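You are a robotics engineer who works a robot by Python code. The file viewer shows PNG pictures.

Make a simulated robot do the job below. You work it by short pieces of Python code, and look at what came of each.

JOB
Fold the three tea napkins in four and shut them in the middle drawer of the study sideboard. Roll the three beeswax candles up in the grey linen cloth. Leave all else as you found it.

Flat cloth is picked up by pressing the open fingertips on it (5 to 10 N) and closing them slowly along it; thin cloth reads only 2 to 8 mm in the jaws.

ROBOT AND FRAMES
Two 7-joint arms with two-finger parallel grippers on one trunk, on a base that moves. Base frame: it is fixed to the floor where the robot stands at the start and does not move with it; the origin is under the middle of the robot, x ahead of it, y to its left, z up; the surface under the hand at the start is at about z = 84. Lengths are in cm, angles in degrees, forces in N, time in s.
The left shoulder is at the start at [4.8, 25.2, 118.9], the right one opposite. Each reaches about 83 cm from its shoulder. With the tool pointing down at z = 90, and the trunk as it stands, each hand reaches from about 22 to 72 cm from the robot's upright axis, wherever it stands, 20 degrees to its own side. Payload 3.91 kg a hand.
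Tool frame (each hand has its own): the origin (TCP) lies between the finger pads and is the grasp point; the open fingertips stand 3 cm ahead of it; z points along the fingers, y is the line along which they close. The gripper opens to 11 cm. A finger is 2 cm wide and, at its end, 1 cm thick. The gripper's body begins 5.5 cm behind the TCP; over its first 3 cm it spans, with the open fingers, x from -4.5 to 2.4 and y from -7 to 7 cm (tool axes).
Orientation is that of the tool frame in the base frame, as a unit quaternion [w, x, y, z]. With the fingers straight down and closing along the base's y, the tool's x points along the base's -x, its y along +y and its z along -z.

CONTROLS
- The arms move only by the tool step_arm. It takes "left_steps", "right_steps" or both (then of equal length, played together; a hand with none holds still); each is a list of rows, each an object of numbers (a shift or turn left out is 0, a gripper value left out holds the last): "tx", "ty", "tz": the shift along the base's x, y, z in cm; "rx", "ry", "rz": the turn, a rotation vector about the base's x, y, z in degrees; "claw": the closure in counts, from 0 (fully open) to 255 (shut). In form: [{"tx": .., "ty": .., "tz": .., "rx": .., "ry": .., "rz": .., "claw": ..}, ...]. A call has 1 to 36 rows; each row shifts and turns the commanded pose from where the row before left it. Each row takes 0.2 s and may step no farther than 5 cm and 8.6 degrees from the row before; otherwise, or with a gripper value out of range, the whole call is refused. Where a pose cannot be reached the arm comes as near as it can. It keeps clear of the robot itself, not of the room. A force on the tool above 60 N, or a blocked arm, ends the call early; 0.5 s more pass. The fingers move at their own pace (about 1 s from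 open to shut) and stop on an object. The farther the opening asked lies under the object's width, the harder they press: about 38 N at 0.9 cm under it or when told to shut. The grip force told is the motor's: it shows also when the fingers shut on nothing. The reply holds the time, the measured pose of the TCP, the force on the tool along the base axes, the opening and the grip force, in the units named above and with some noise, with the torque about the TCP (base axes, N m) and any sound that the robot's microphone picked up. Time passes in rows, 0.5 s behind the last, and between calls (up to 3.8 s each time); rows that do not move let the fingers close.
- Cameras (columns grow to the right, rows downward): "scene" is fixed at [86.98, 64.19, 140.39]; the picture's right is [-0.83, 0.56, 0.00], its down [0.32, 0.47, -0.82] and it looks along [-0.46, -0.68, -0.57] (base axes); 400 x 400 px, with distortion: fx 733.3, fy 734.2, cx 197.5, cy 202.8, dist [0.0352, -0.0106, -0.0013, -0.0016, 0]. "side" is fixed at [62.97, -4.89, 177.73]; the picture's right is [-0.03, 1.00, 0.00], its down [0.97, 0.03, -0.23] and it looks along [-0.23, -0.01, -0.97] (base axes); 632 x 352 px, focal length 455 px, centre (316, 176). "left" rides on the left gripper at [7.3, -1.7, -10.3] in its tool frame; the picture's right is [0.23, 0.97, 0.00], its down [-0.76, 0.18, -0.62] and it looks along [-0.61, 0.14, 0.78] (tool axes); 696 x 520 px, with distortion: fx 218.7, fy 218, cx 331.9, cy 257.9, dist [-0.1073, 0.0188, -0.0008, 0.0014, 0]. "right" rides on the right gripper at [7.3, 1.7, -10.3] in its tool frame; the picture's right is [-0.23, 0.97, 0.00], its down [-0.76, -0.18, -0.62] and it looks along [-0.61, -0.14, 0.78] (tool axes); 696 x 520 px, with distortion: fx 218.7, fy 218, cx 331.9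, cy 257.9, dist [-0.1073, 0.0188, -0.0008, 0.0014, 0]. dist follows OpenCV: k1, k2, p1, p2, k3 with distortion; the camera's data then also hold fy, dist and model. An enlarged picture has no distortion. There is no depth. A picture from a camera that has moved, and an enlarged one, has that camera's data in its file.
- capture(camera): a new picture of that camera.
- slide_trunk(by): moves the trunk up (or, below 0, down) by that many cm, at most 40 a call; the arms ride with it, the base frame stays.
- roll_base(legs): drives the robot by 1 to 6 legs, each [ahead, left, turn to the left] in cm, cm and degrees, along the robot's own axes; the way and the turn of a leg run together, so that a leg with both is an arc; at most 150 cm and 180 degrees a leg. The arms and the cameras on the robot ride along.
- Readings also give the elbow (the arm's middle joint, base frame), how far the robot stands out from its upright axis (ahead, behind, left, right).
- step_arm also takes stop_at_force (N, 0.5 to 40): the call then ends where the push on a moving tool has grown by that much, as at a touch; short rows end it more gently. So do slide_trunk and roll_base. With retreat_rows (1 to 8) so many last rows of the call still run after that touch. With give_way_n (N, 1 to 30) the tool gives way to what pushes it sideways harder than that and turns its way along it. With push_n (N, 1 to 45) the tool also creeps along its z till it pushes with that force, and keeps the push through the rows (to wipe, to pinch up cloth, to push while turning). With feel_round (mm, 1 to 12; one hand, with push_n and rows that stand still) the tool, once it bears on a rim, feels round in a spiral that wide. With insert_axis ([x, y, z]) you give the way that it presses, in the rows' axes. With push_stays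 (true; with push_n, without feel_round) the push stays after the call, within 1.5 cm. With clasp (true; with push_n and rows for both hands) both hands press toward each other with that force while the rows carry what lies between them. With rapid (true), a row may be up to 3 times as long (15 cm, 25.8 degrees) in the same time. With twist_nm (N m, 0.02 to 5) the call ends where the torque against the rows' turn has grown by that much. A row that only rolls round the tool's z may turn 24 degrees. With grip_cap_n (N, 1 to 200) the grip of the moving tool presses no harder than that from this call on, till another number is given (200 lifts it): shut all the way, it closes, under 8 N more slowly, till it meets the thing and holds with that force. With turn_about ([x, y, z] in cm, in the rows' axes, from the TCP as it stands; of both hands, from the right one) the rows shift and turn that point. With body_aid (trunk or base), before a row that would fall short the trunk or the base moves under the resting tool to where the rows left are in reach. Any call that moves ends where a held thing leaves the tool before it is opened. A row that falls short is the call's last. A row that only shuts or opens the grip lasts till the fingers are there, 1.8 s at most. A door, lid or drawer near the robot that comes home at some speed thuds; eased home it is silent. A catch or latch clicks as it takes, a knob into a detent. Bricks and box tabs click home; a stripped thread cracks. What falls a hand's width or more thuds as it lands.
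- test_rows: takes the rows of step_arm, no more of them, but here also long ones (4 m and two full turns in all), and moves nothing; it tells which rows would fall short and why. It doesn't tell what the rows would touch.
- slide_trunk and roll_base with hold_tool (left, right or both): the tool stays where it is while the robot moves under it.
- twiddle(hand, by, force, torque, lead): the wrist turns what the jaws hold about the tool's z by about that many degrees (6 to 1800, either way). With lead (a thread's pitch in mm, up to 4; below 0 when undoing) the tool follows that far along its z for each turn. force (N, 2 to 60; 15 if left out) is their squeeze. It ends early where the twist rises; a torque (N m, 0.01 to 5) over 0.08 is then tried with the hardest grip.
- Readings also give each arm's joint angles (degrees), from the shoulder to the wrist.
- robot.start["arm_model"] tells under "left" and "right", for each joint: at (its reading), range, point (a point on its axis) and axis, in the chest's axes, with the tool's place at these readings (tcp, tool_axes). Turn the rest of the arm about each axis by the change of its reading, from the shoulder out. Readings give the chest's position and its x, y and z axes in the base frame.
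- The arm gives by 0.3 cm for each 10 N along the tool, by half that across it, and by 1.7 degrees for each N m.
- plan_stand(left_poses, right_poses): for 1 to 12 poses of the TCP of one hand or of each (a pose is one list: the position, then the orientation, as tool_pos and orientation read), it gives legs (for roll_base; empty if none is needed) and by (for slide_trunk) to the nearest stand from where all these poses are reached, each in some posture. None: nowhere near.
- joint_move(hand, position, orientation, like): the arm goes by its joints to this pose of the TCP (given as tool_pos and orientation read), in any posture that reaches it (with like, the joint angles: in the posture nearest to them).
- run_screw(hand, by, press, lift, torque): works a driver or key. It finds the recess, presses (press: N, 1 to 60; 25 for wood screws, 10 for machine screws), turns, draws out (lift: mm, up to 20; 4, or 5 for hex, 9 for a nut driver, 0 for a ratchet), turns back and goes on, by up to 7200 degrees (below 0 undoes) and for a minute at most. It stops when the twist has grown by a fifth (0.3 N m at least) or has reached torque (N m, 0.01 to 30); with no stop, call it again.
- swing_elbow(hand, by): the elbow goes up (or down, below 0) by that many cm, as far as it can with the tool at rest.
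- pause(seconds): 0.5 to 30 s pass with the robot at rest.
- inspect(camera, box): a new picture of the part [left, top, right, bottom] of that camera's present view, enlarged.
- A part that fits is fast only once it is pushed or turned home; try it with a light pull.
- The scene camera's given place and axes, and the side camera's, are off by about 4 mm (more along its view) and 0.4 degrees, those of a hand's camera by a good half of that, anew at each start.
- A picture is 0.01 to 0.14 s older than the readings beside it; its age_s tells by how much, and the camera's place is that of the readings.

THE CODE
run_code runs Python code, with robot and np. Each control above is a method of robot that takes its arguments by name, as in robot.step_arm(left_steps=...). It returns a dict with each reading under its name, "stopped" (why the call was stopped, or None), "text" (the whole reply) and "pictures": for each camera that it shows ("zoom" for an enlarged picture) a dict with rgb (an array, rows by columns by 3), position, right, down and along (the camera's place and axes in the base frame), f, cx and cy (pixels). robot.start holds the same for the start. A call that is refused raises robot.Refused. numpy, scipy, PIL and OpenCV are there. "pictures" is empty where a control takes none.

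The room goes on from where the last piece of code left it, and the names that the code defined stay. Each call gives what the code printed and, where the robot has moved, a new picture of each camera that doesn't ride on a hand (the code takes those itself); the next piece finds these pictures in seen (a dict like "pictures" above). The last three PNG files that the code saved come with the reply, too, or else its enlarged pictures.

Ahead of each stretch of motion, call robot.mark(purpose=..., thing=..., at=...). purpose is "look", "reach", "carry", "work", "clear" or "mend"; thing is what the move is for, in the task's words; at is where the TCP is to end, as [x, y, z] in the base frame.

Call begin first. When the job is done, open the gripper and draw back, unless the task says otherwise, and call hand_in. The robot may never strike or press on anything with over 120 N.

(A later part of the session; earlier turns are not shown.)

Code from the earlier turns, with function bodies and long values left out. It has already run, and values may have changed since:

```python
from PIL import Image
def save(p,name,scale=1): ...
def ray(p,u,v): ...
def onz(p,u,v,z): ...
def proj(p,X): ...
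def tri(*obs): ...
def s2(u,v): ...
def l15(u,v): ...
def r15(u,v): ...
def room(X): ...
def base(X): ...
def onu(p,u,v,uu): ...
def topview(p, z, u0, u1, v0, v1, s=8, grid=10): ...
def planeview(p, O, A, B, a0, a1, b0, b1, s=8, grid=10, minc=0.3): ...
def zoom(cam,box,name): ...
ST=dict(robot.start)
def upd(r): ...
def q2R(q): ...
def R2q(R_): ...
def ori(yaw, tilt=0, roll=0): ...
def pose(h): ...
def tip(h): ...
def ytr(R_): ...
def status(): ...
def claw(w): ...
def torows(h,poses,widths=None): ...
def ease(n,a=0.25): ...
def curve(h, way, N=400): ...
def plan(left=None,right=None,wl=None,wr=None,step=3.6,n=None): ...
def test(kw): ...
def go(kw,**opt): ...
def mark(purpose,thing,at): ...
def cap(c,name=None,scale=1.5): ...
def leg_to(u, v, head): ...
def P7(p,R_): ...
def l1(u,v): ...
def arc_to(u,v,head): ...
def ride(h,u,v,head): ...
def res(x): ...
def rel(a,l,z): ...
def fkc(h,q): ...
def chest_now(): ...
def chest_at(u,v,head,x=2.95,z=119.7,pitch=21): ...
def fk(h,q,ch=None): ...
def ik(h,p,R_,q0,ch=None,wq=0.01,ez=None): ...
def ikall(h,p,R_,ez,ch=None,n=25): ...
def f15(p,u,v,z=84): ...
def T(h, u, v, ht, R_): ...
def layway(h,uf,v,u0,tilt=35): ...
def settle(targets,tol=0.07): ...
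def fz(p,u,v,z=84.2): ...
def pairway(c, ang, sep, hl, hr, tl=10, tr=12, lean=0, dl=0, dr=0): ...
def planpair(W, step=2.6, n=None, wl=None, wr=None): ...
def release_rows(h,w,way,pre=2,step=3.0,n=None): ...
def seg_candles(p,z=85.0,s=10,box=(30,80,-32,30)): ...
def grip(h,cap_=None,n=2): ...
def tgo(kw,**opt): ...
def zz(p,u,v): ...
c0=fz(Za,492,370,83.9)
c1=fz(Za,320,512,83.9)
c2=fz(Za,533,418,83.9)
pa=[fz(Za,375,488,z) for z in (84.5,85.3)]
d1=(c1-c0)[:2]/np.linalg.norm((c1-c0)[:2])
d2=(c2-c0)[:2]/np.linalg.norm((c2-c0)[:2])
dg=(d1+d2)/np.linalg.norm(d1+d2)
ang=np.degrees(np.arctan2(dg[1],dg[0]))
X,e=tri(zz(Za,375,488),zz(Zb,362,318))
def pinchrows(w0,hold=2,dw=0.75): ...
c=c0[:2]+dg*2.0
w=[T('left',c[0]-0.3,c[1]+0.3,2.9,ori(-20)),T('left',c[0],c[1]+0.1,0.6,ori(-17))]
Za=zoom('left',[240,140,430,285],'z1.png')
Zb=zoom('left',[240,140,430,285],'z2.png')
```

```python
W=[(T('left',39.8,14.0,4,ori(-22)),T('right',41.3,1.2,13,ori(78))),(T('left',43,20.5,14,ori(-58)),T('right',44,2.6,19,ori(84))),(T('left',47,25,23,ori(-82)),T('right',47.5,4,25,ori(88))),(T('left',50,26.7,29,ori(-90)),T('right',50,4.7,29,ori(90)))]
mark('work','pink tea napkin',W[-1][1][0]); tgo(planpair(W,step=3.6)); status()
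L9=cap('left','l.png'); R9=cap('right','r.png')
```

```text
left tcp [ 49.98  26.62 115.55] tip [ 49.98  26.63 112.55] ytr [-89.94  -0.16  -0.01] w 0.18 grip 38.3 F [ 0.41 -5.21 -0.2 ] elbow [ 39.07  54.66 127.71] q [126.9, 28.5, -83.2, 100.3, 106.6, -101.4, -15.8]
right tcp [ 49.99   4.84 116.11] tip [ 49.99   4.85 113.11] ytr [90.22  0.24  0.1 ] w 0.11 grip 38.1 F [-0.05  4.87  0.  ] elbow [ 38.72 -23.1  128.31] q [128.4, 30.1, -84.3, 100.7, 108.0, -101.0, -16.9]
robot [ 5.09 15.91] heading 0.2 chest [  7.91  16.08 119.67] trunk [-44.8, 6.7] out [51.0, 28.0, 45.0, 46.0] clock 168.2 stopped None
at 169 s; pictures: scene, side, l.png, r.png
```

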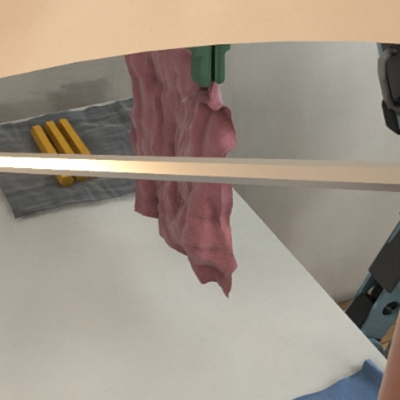

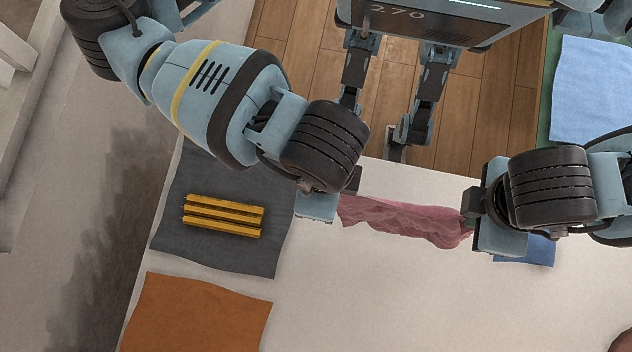

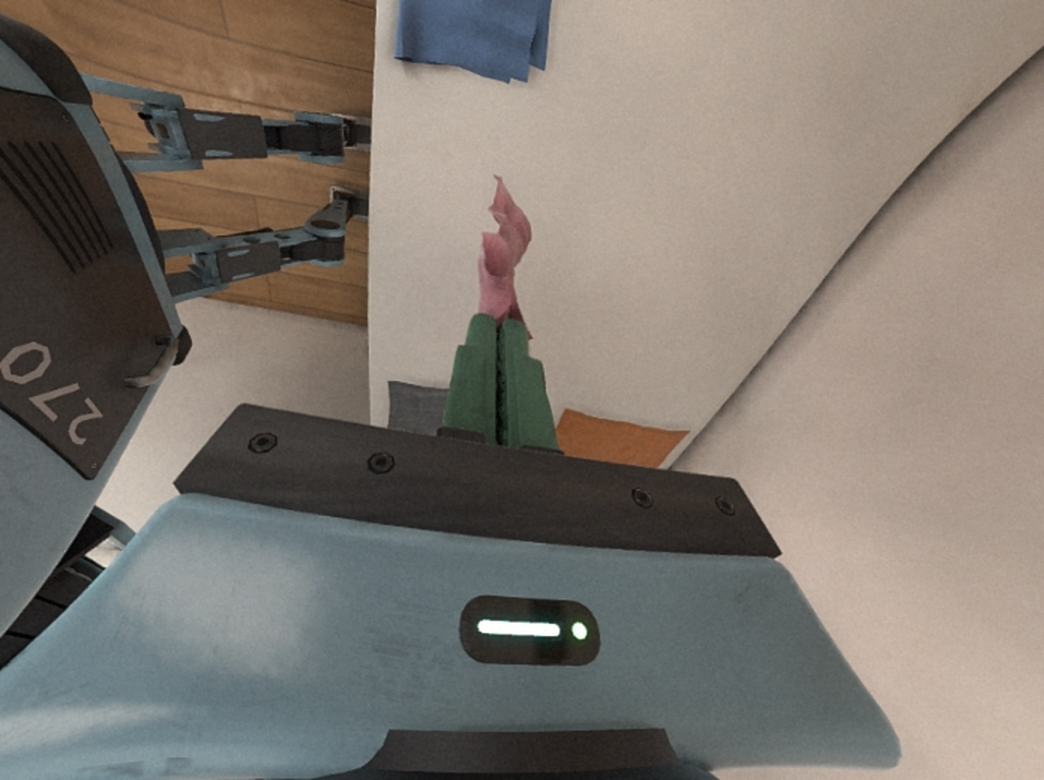

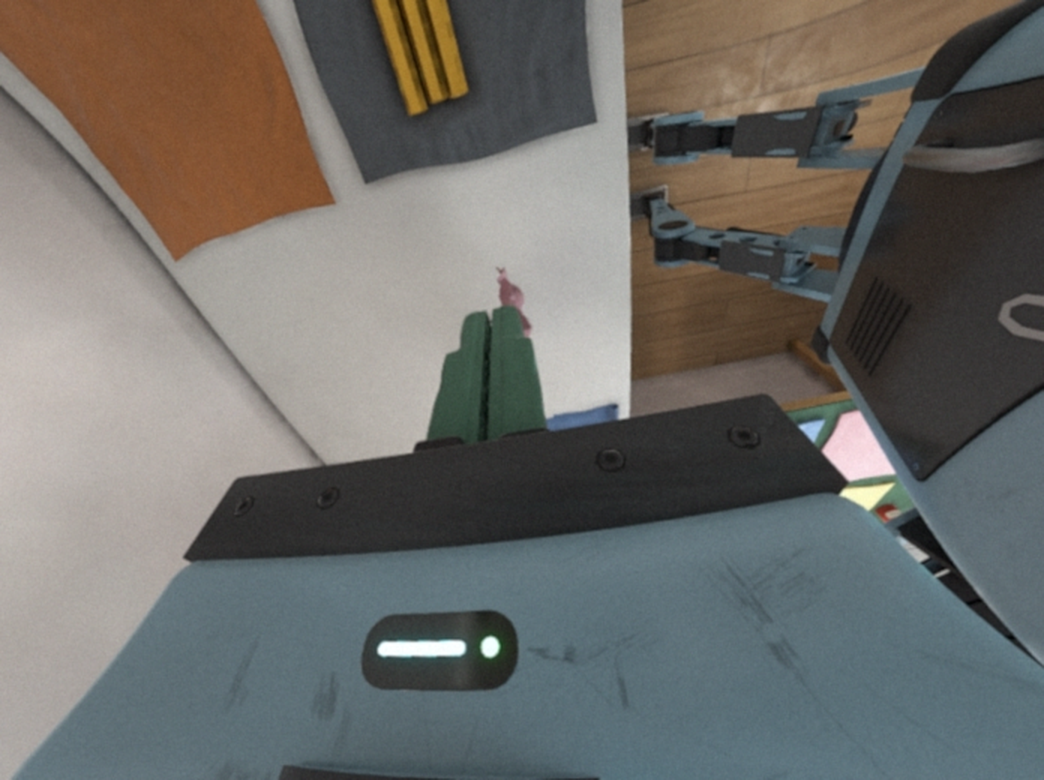

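```python
Za=zoom('scene',[100,40,280,310],'z1.png')
def side2(u,ht,lean=0,vl=26.2,vr=5.0,dl=0,dh=0):
    # lean>0: fingers lean toward +u
    return (T('left',u+dl,vl,ht+dh,ori(-90,0,lean)),T('right',u,vr,ht,ori(90,0,-lean)))
W=[side2(44,28.8),side2(38.5,27.8),side2(39.5,24.5),side2(48,17,-4),side2(57,8.5,-10),side2(62.5,3.2,-15),side2(65,1.3,-16)]
kw=planpair(W,step=2.6); print(len(kw['left_steps']))
mark('work','pink tea napkin',W[-1][1][0]); tgo(kw); status()
Zb=zoom('side',[280,130,490,300],'z2.png'); L9=cap('left','l.png')
```

```text
25
left tcp [65.69 26.27 87.79] tip [64.88 26.28 84.9 ] ytr [-90.06  -0.17 -15.61] w 0.18 grip 37.7 F [ 0.74 -1.29  0.1 ] elbow [ 41.59  34.04 112.31] q [99.2, -7.6, -93.2, 12.8, 94.3, -93.1, -69.8]
right tcp [65.83  4.89 88.17] tip [65.02  4.89 85.28] ytr [89.9  -0.07 15.49] w 0.07 grip 38.0 F [0.05 1.43 0.2 ] elbow [ 42.34  -5.   112.71] q [100.2, -1.8, -95.0, 22.4, 96.5, -92.6, -65.7]
robot [ 5.09 15.91] heading 0.2 chest [  7.86  16.1  119.76] trunk [-44.8, 6.7] out [72.0, 28.0, 31.0, 31.0] clock 175.1 stopped None
at 175 s; pictures: scene, side, z1.png, z2.png, l.png
```

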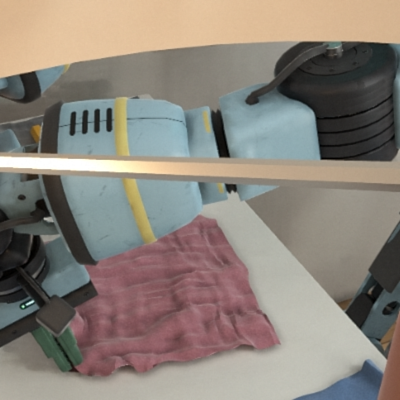

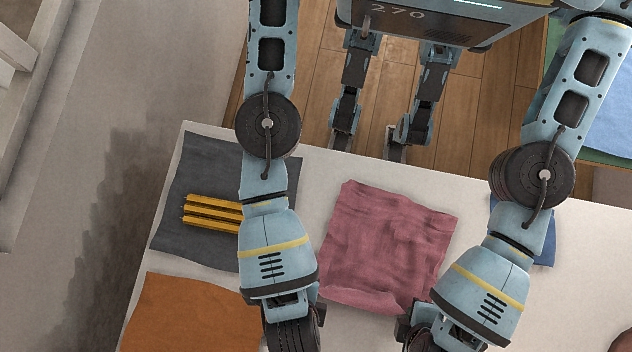

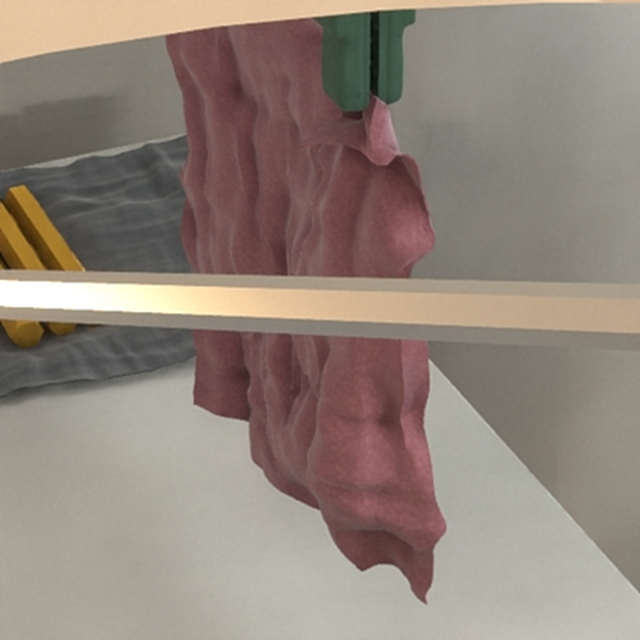

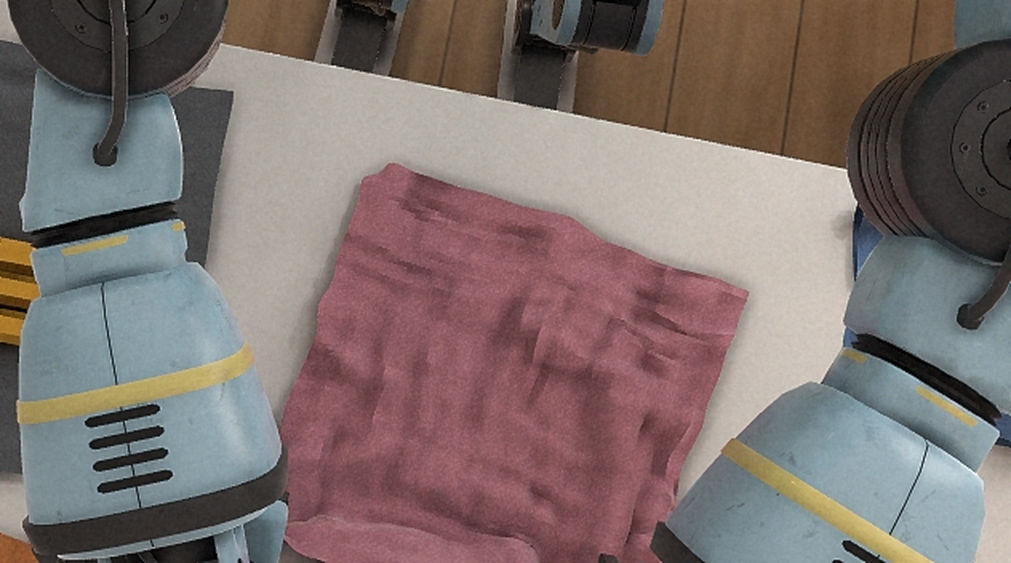

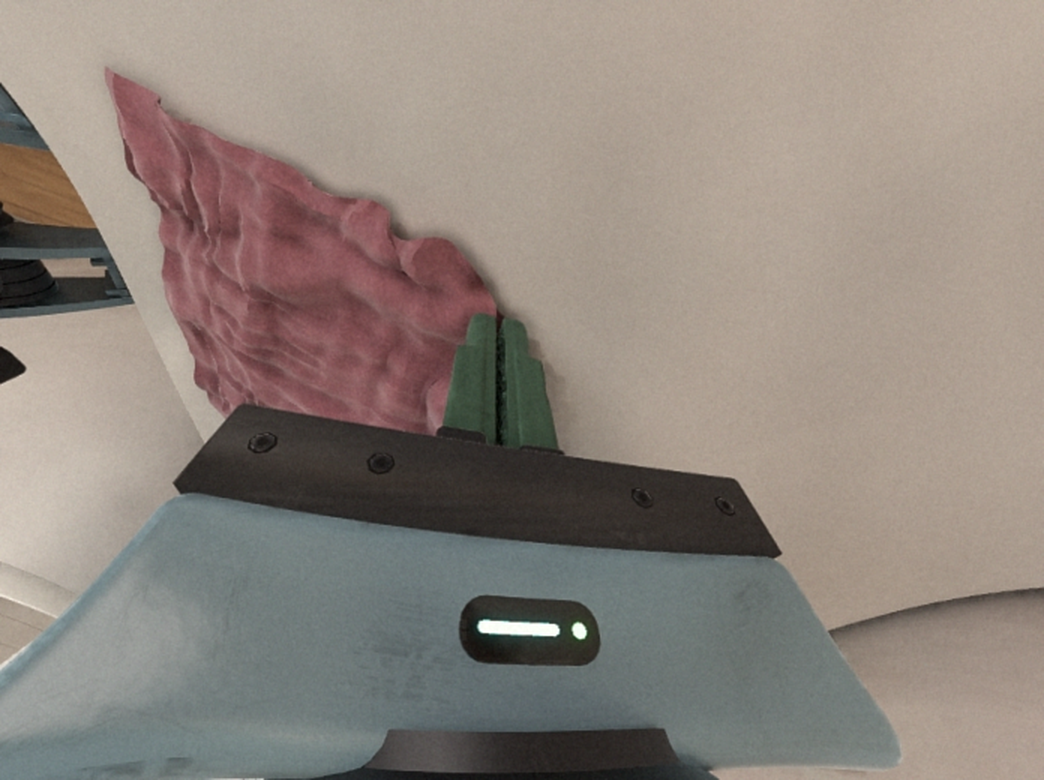

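```python
R9=cap('right','r.png'); Zs=robot.inspect(camera='scene',box=[40,190,300,400])['pictures']['zoom']
ims=[topview(p,z,34,72,-2,36,14,2) for p,z in((Zb,84.3),(Zs,83.8),(L9,84.0),(R9,84.4))]
Image.fromarray(np.vstack([np.hstack(ims[:2]),np.hstack(ims[2:])])).save('t1.png')
Zc=zoom('side',[300,260,440,352],'z3.png')
```

```text
at 175 s; pictures: r.png, t1.png, z3.png
```

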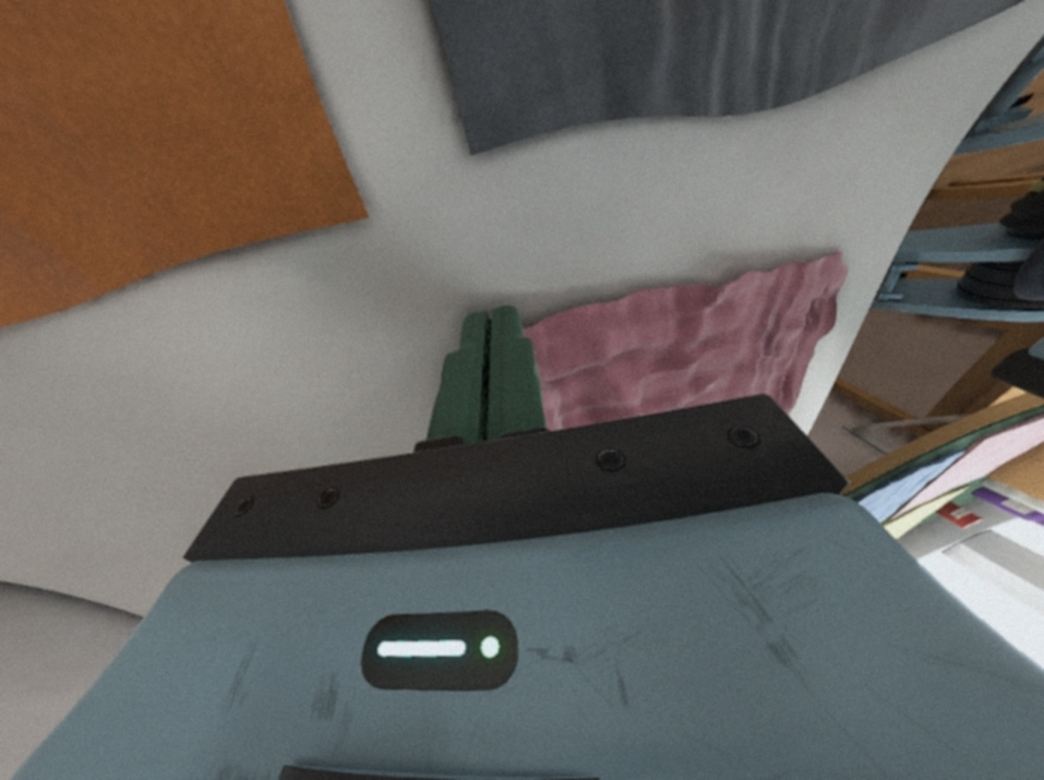

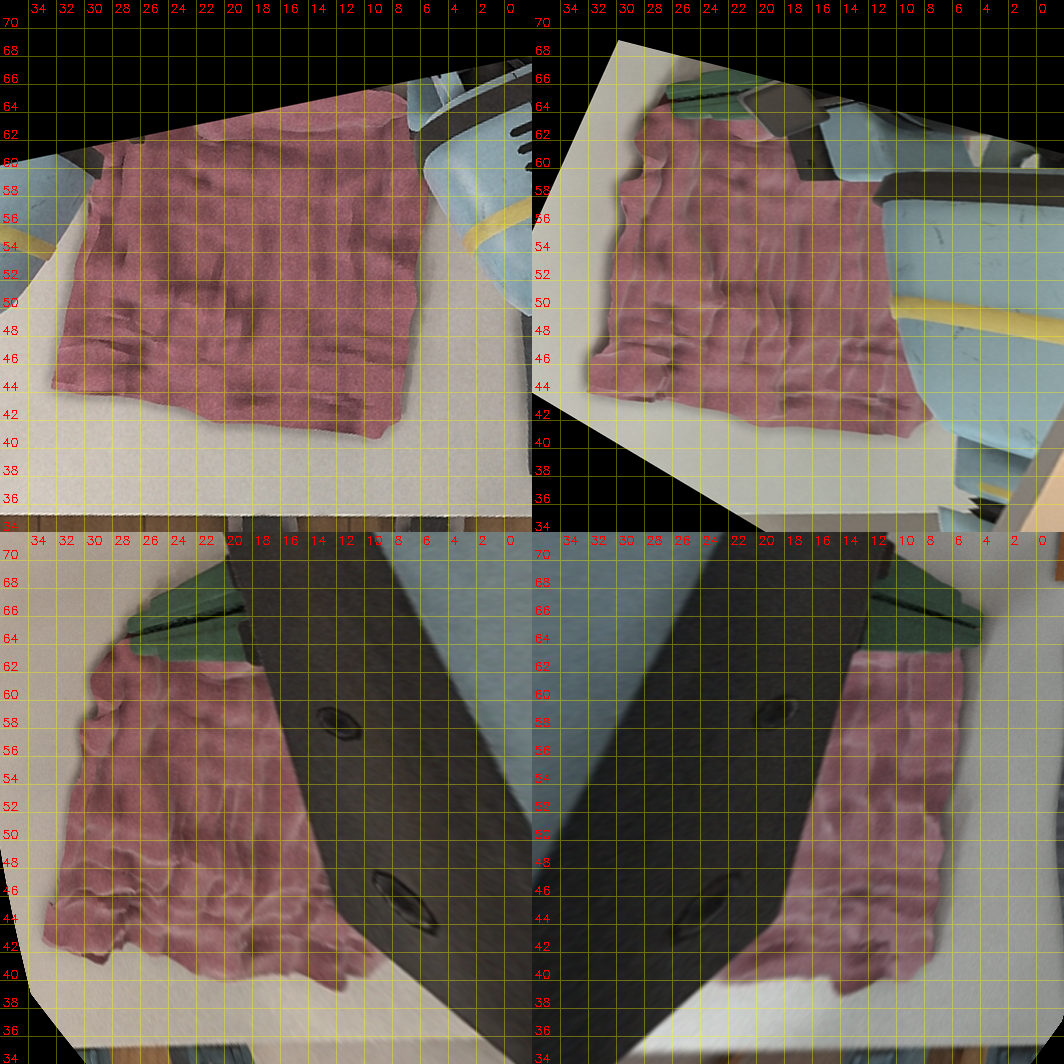

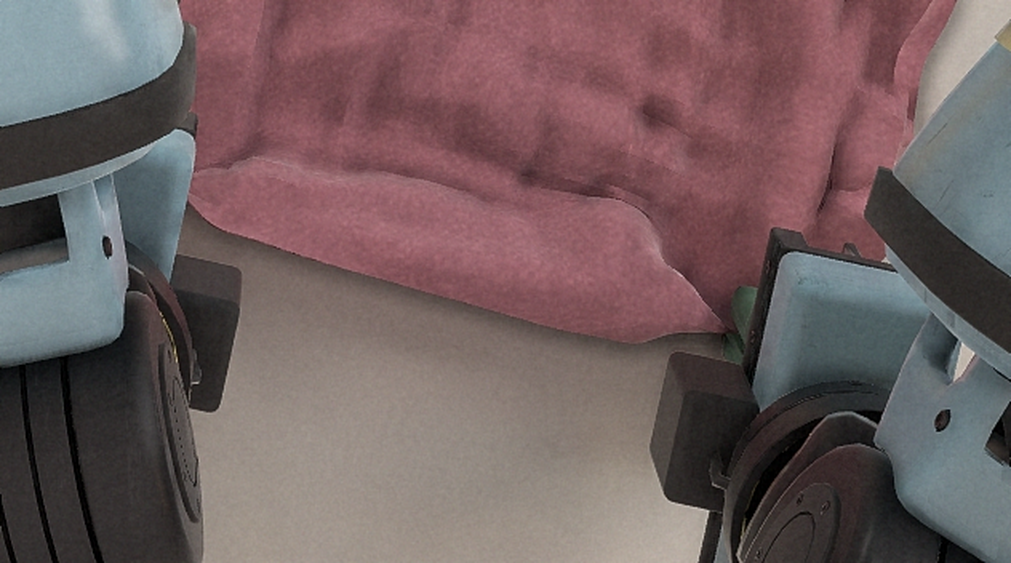

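```python
W=[(T('left',65.6,26.6,3.5,ori(-90,0,-11)),T('right',65.8,4.6,3.5,ori(90,0,11))),(T('left',62,28.5,7,ori(-87,0,-4)),T('right',61,5.5,7,ori(93,0,4))),(T('left',56.8,29,5,ori(-83)),T('right',54,7.8,5,ori(97)))]
kw=planpair(W,step=3.2,wl=4.6,wr=4.6); kw={k:[dict(claw=claw(2.6))]+v for k,v in kw.items()}
mark('reach','pink tea napkin',W[-1][1][0]); tgo(kw); status()
L9=cap('left','l.png'); R9=cap('right','r.png'); Zb=robot.inspect(camera='side',box=[280,160,490,350])['pictures']['zoom']; Zs=robot.inspect(camera='scene',box=[20,190,300,400])['pictures']['zoom']
ims=[topview(p,z,34,72,-2,36,14,2) for p,z in((Zb,84.3),(Zs,83.8),(L9,84.0),(R9,84.4))]
Image.fromarray(np.vstack([np.hstack(ims[:2]),np.hstack(ims[2:])])).save('t1.png')
```

```text
left tcp [56.94 29.01 91.75] tip [56.94 28.99 88.75] ytr [-83.04   0.41  -0.07] w 4.59 grip 0.0 F [-0.05 -0.31  0.2 ] elbow [ 40.29  54.58 116.3 ] q [106.9, 28.2, -98.1, 90.1, 86.6, -79.6, -20.8]
right tcp [54.07  7.72 92.06] tip [54.04  7.71 89.06] ytr [96.72 -0.1   0.56] w 4.59 grip 0.1 F [ 0.12 -0.08  0.2 ] elbow [ 41.46 -19.69 116.99] q [108.4, 23.7, -99.9, 93.8, 87.3, -79.6, -26.1]
robot [ 5.09 15.91] heading 0.2 chest [  7.9   16.1  119.66] trunk [-44.8, 6.7] out [58.0, 28.0, 45.0, 43.0] clock 177.7 stopped None
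at 178 s; pictures: scene, side, l.png, r.png, t1.png
```

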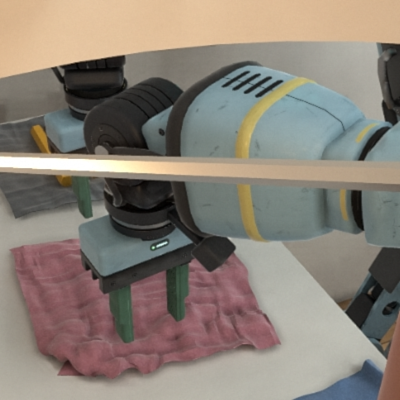

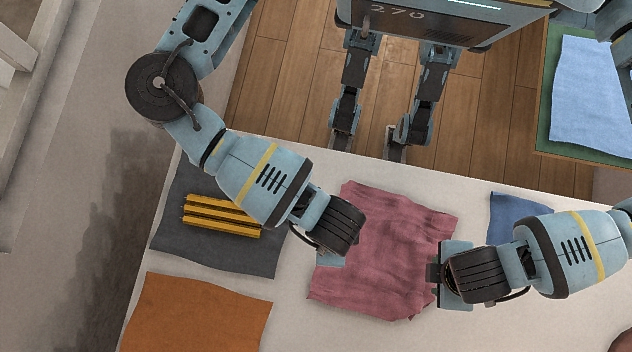

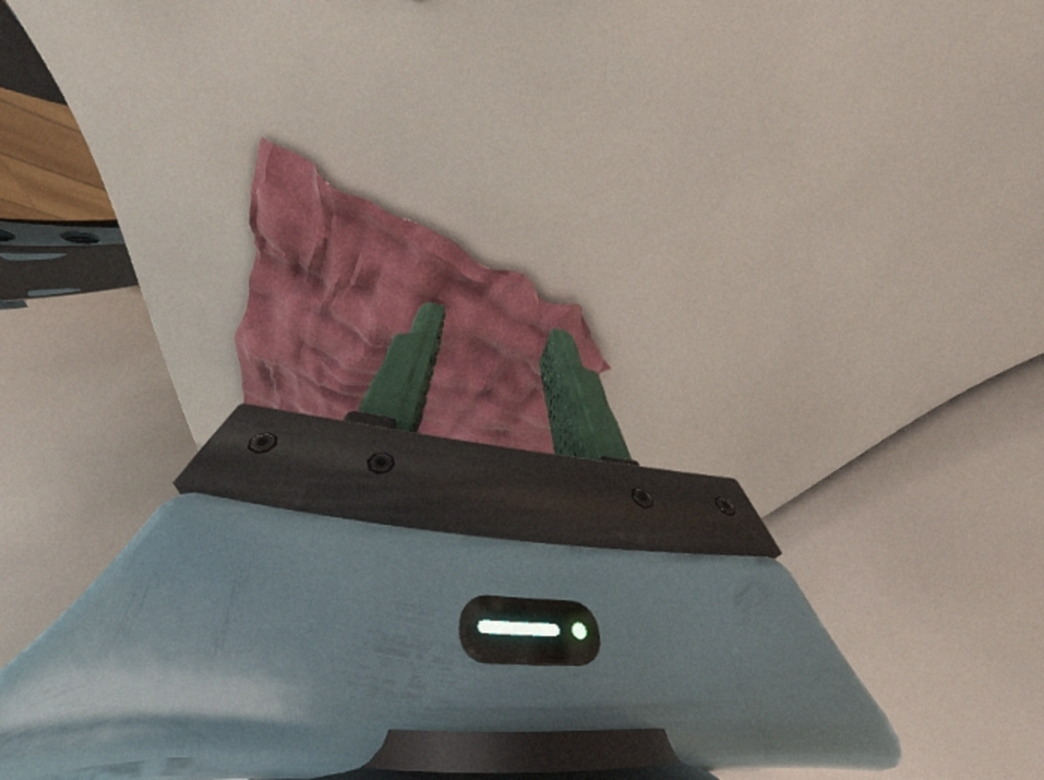

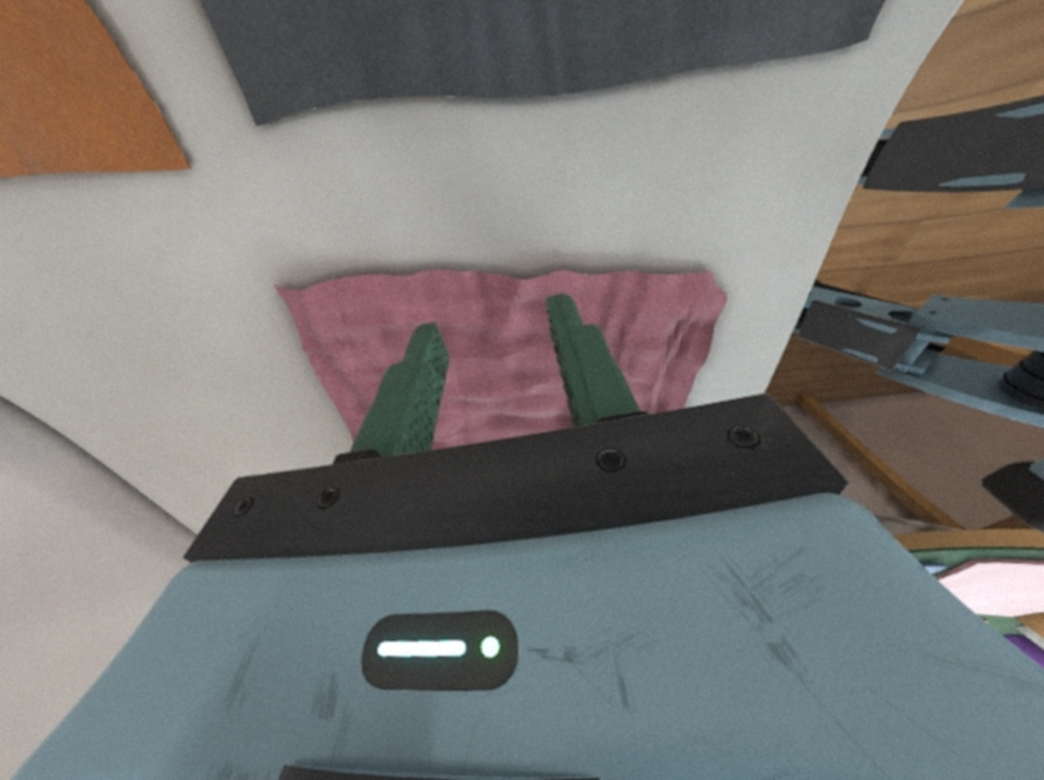

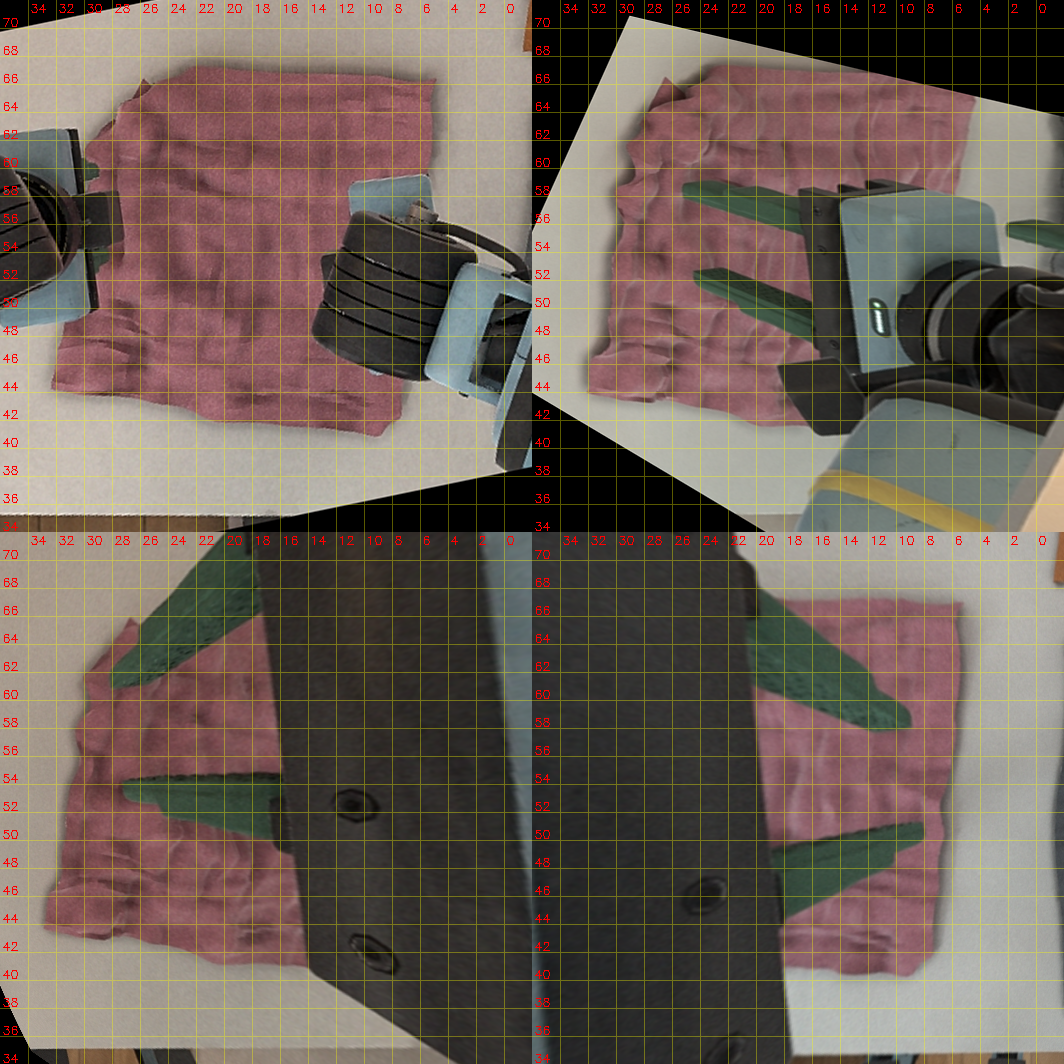

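```python
W=[(T('left',56.5,28.6,2.8,ori(-93)),T('right',53.7,8.5,2.8,ori(88))),(T('left',56.4,28.5,0.7,ori(-97)),T('right',53.6,8.8,0.7,ori(85)))]
mark('reach','pink tea napkin',W[-1][1][0]); tgo(planpair(W,step=2.4))
mark('work','pink tea napkin',W[-1][1][0])
r=upd(robot.step_arm(left_steps=pinchrows(4.6),right_steps=pinchrows(4.6),push_n=7)); status()
Za=zoom('left',[160,80,460,320],'z1.png'); Zb=zoom('right',[160,120,500,320],'z2.png')
```

```text
left tcp [56.39 28.48 86.65] tip [56.4  28.48 83.65] ytr [-97.05  -0.12   0.23] w 0.18 grip 23.6 F [-0.37  0.95  8.3 ] elbow [ 40.4   53.55 113.5 ] q [102.2, 26.5, -100.1, 88.1, 82.1, -75.8, -33.9]
right tcp [53.59  8.9  87.07] tip [53.59  8.9  84.07] ytr [85.34  0.09 -0.07] w 0.18 grip 33.4 F [-0.13 -0.43  6.  ] elbow [ 41.64 -18.32 114.3 ] q [104.0, 21.2, -102.6, 91.3, 82.9, -75.0, -13.5]
robot [ 5.09 15.91] heading 0.2 chest [  7.82  16.09 119.6 ] trunk [-44.8, 6.7] out [57.0, 28.0, 44.0, 42.0] clock 182.4 stopped None
at 182 s; pictures: scene, side, z1.png, z2.png
```

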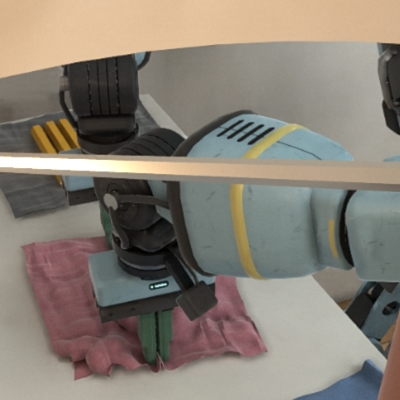

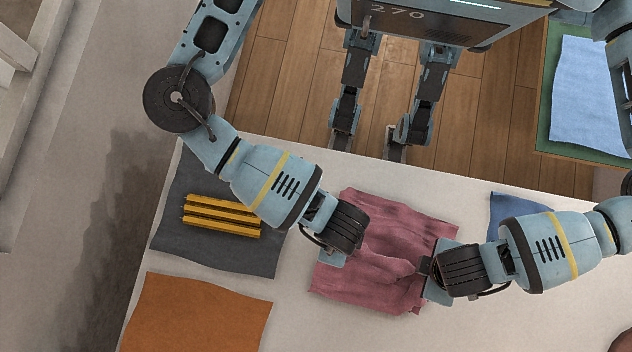

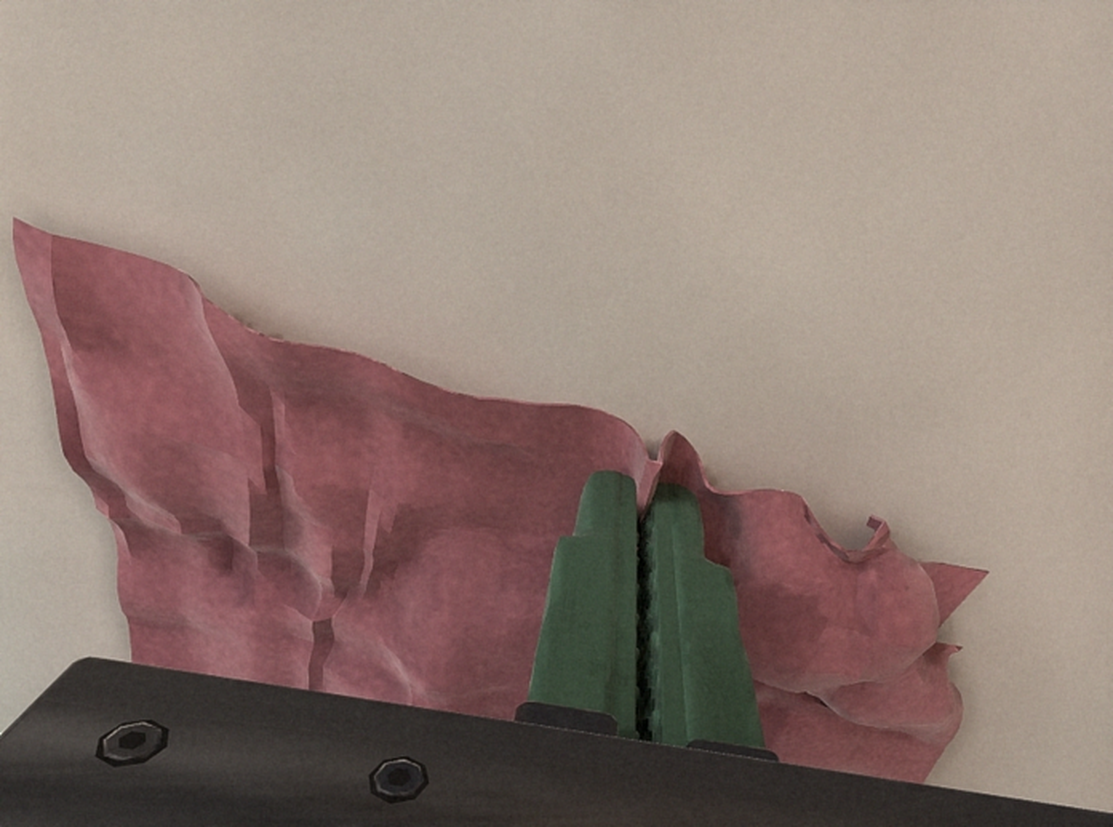

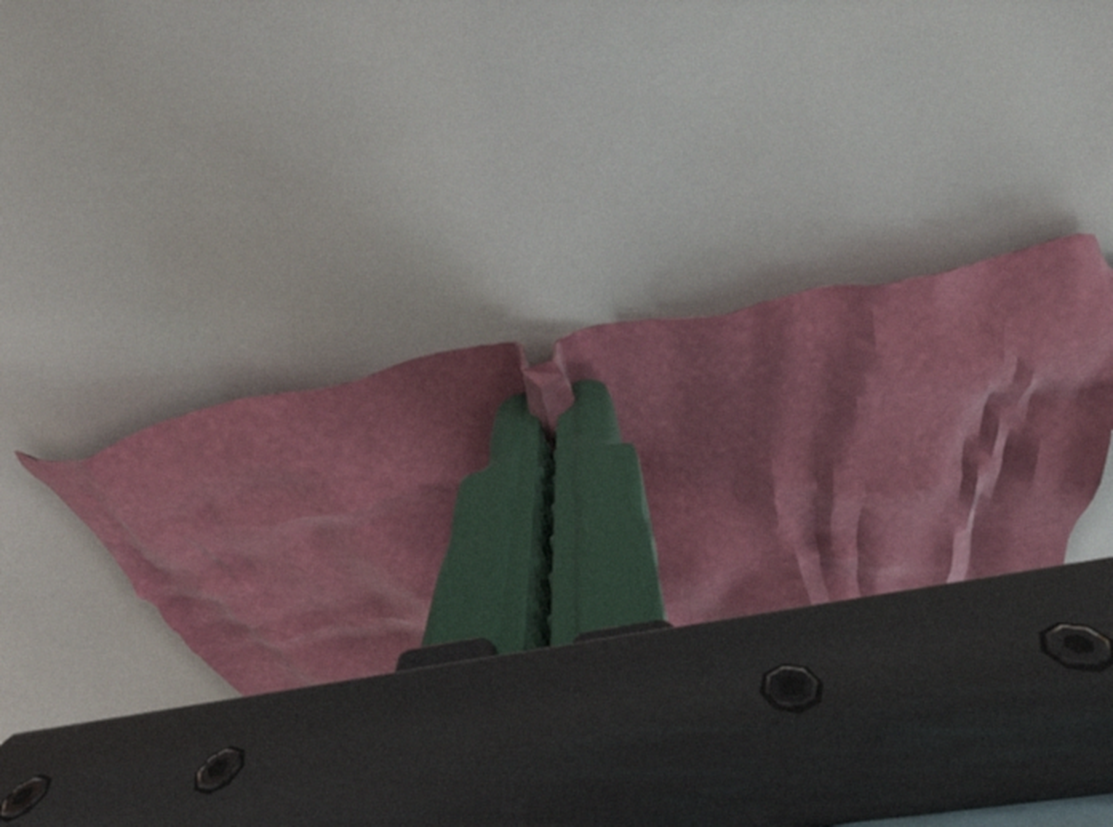

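```python
W=[(T('left',56.2,28.5,5,ori(-96)),T('right',53.8,8.8,5,ori(86))),(T('left',55.6,28.5,10.5,ori(-93)),T('right',54.5,8.6,10.5,ori(88))),(T('left',55.2,28.6,14,ori(-90)),T('right',55.2,8.4,14,ori(90)))]
mark('work','pink tea napkin',W[-1][1][0]); tgo(planpair(W,step=2.6)); status()
Za=zoom('left',[220,90,440,320],'z1.png'); Zb=zoom('right',[220,90,440,320],'z2.png'); Zc=zoom('scene',[70,170,250,380],'z3.png')
```

```text
left tcp [ 55.21  28.61 100.35] tip [55.19 28.62 97.35] ytr [-89.78  -0.22  -0.26] w 0.18 grip 24.0 F [ 0.02 -0.1  -0.2 ] elbow [ 39.98  55.33 120.32] q [113.4, 29.8, -92.9, 95.8, 92.3, -88.4, -24.0]
right tcp [ 55.22   8.3  100.81] tip [55.22  8.3  97.81] ytr [89.97 -0.07 -0.09] w 0.18 grip 34.5 F [0.13 0.43 0.1 ] elbow [ 41.49 -19.26 121.3 ] q [115.4, 23.0, -94.9, 92.4, 93.9, -86.9, -20.7]
robot [ 5.09 15.91] heading 0.2 chest [  7.87  16.1  119.77] trunk [-44.8, 6.7] out [56.0, 28.0, 46.0, 42.0] clock 184.3 stopped None
at 185 s; pictures: scene, side, z1.png, z2.png, z3.png
```

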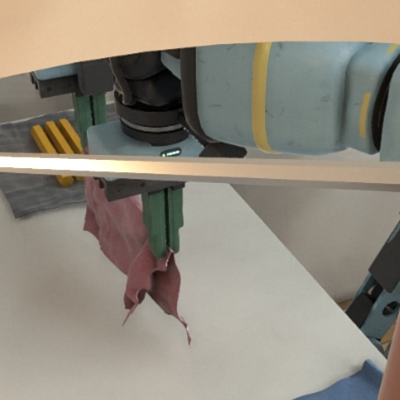

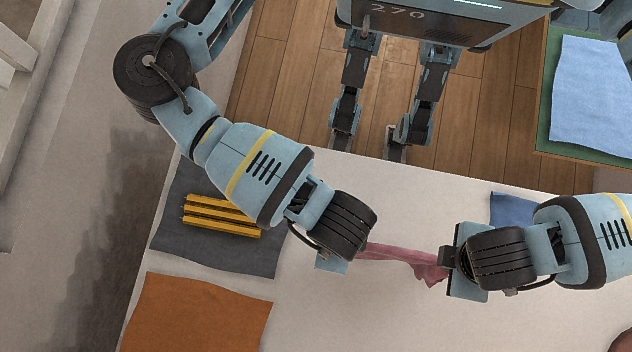

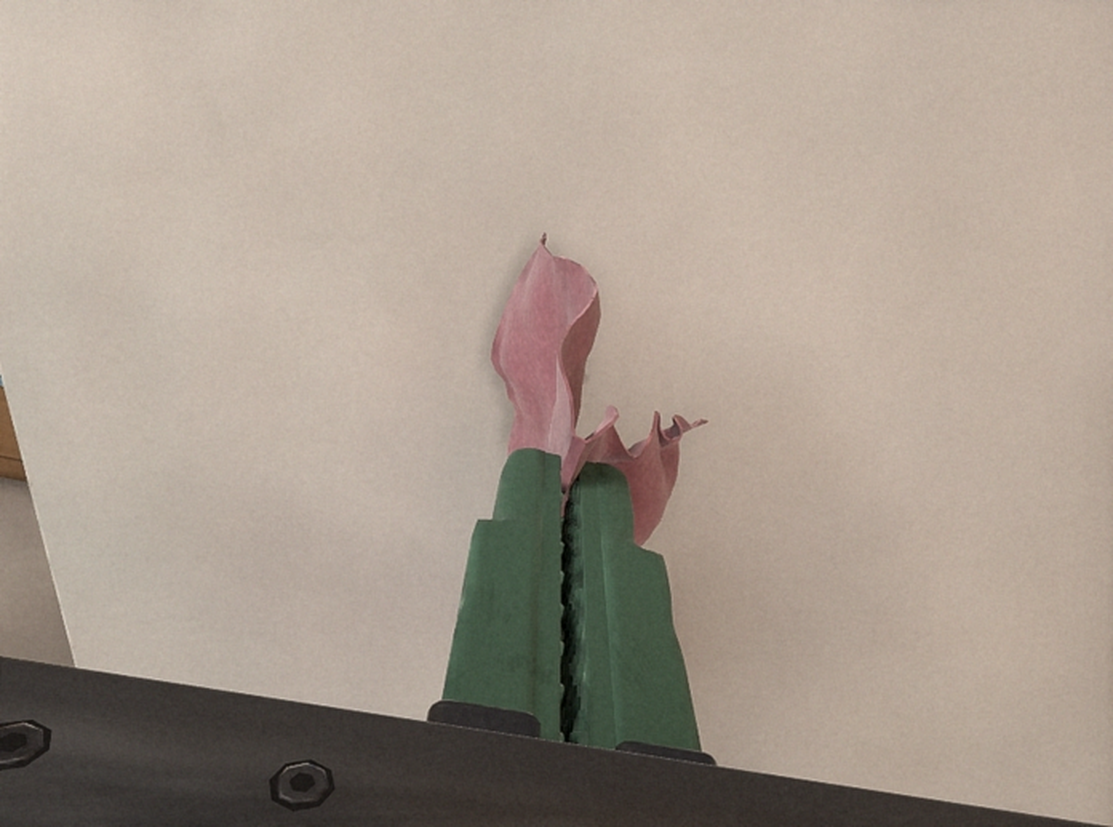

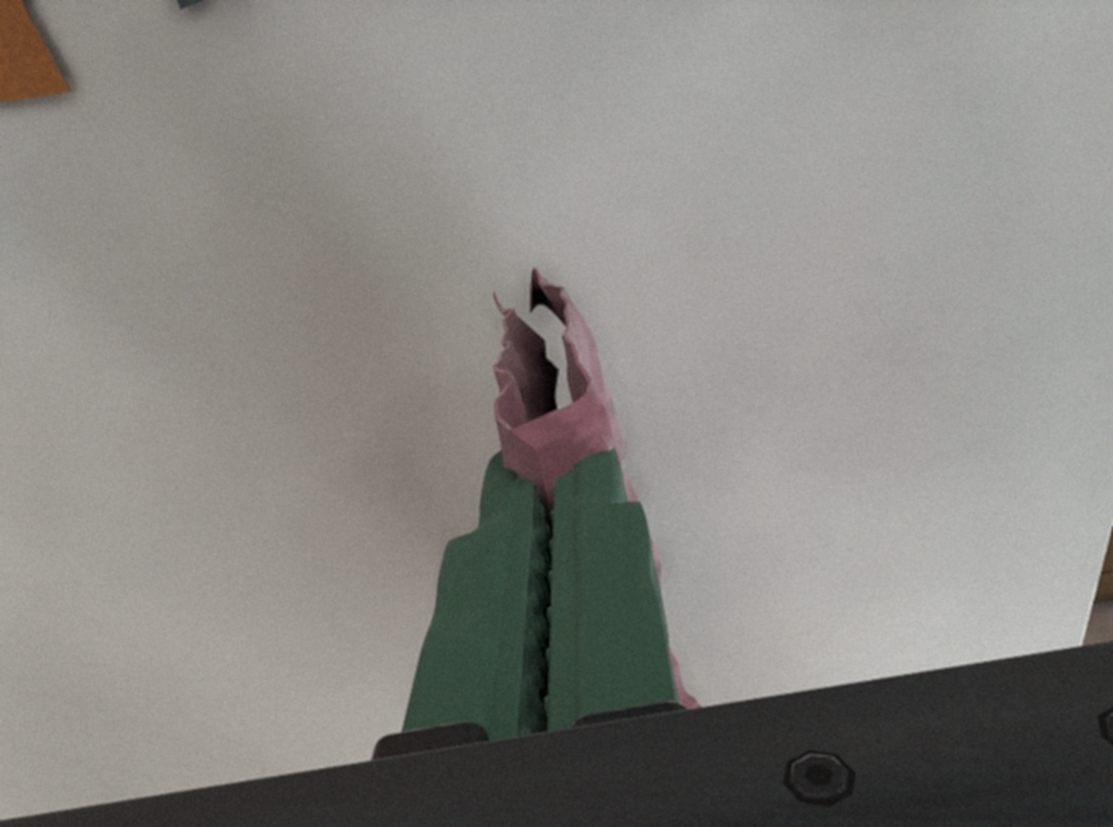

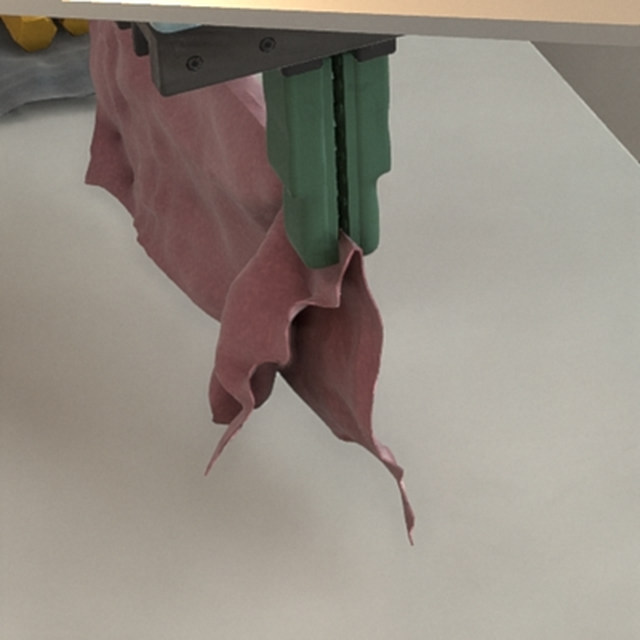

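```python
for a,b in(((411,545),(544,234)),((205,475),(707,422))):
    X,e=tri(zz(Zc,*a),zz(Za,*b)); print(room(X),e)
f=lambda u,ht,lean: side2(u,ht,lean,28.6,8.3)
W=[f(53.6,11.6,4),f(50,8.4,15),f(46,4.5,27),f(42.8,1.4,36)]
mark('work','pink tea napkin',W[-1][1][0]); tgo(planpair(W,step=2.2)); status()
Zb=zoom('side',[300,160,490,300],'z1.png'); Zc=zoom('scene',[70,190,300,390],'z2.png')
```

```text
[53.93 31.23 86.55] [0.08, 0.08]
[59.85 27.84 89.15] [0.11, 0.11]
left tcp [41.   28.64 87.52] tip [42.76 28.63 85.09] ytr [-90.2    0.    35.97] w 0.18 grip 22.8 F [-0.31 -0.56  0.4 ] elbow [ 37.89  57.27 111.11] q [97.9, 33.1, -115.5, 137.8, 24.4, -91.5, 23.8]
right tcp [41.02  8.35 87.88] tip [42.77  8.35 85.44] ytr [ 89.75   0.08 -35.71] w 0.18 grip 33.6 F [-0.15  0.28  0.2 ] elbow [ 41.39 -18.58 113.2 ] q [103.1, 21.1, -117.8, 133.4, 31.8, -92.3, 32.4]
robot [ 5.09 15.91] heading 0.2 chest [  7.85  16.12 119.72] trunk [-44.8, 6.7] out [44.0, 28.0, 48.0, 42.0] clock 187.8 stopped None
at 189 s; pictures: scene, side, z1.png, z2.png
```

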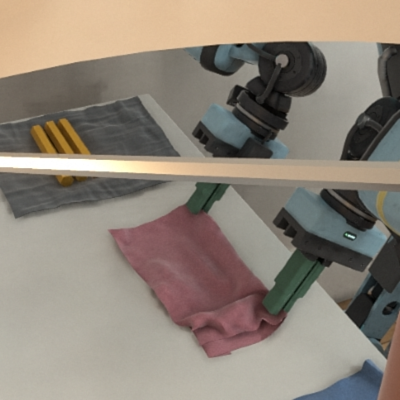

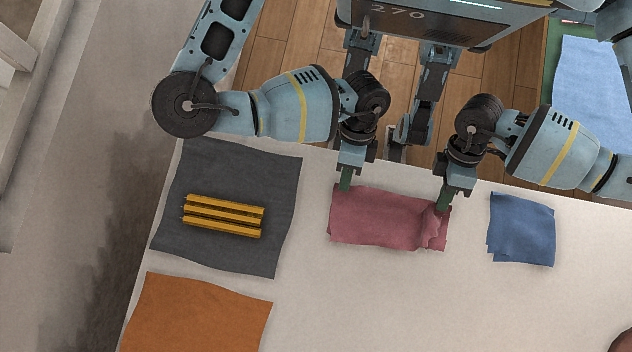

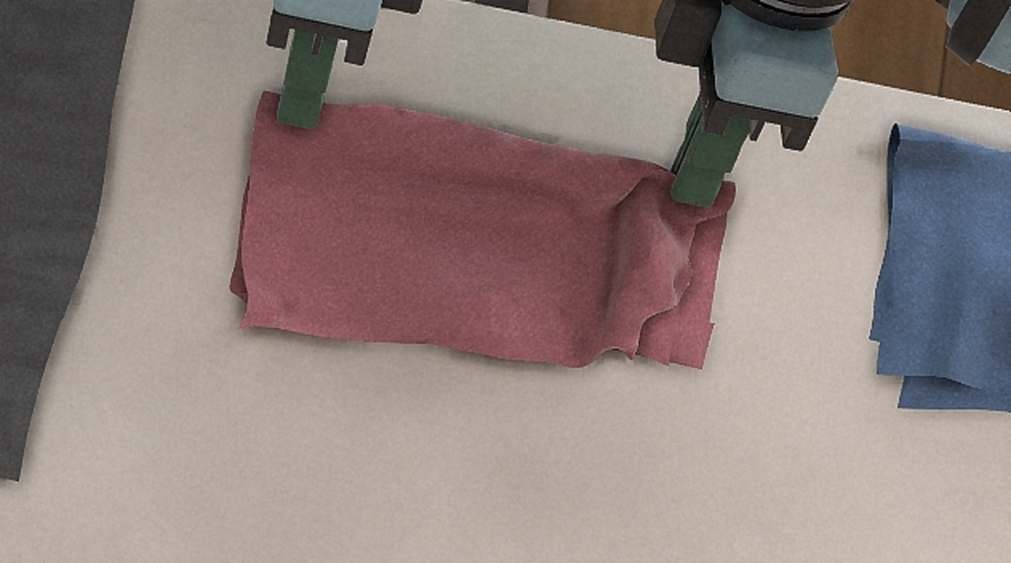

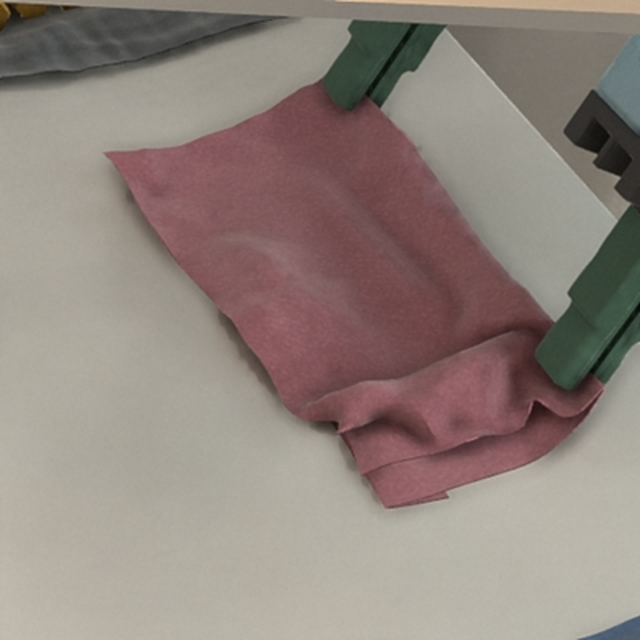

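```python
f=lambda u,ht,lean: side2(u,ht,lean,28.8,8.2)
W=[f(46,7,24),f(53,13,8),f(62,14,0)]
mark('mend','pink tea napkin',W[-1][1][0]); tgo(planpair(W,step=3.2))
Za=zoom('scene',[20,170,220,390],'z0.png')
W=[f(60.5,12.2,2),f(57,10.6,6),f(52.5,8.6,14),f(47,4.8,26),f(42.8,1.4,36)]
mark('work','pink tea napkin',W[-1][1][0]); tgo(planpair(W,step=2.4)); status()
Zb=zoom('side',[300,160,490,300],'z1.png'); Zc=zoom('scene',[70,190,300,390],'z2.png')
```

```text
left tcp [41.   28.86 87.6 ] tip [42.75 28.85 85.16] ytr [-90.25  -0.08  35.71] w 0.18 grip 24.0 F [-0.12 -1.04  0.2 ] elbow [ 37.73  57.66 111.1 ] q [97.6, 33.8, -115.0, 138.0, 24.6, -91.3, 23.1]
right tcp [41.02  8.21 87.93] tip [42.79  8.2  85.51] ytr [ 89.88   0.   -36.3 ] w 0.18 grip 33.6 F [-0.01  1.22  0.1 ] elbow [ 41.35 -18.47 113.4 ] q [103.3, 21.1, -118.4, 133.6, 31.1, -92.4, 32.8]
robot [ 5.09 15.91] heading 0.2 chest [  7.86  16.12 119.73] trunk [-44.8, 6.7] out [44.0, 28.0, 49.0, 42.0] clock 195.3 stopped None
at 195 s; pictures: scene, side, z0.png, z1.png, z2.png
```

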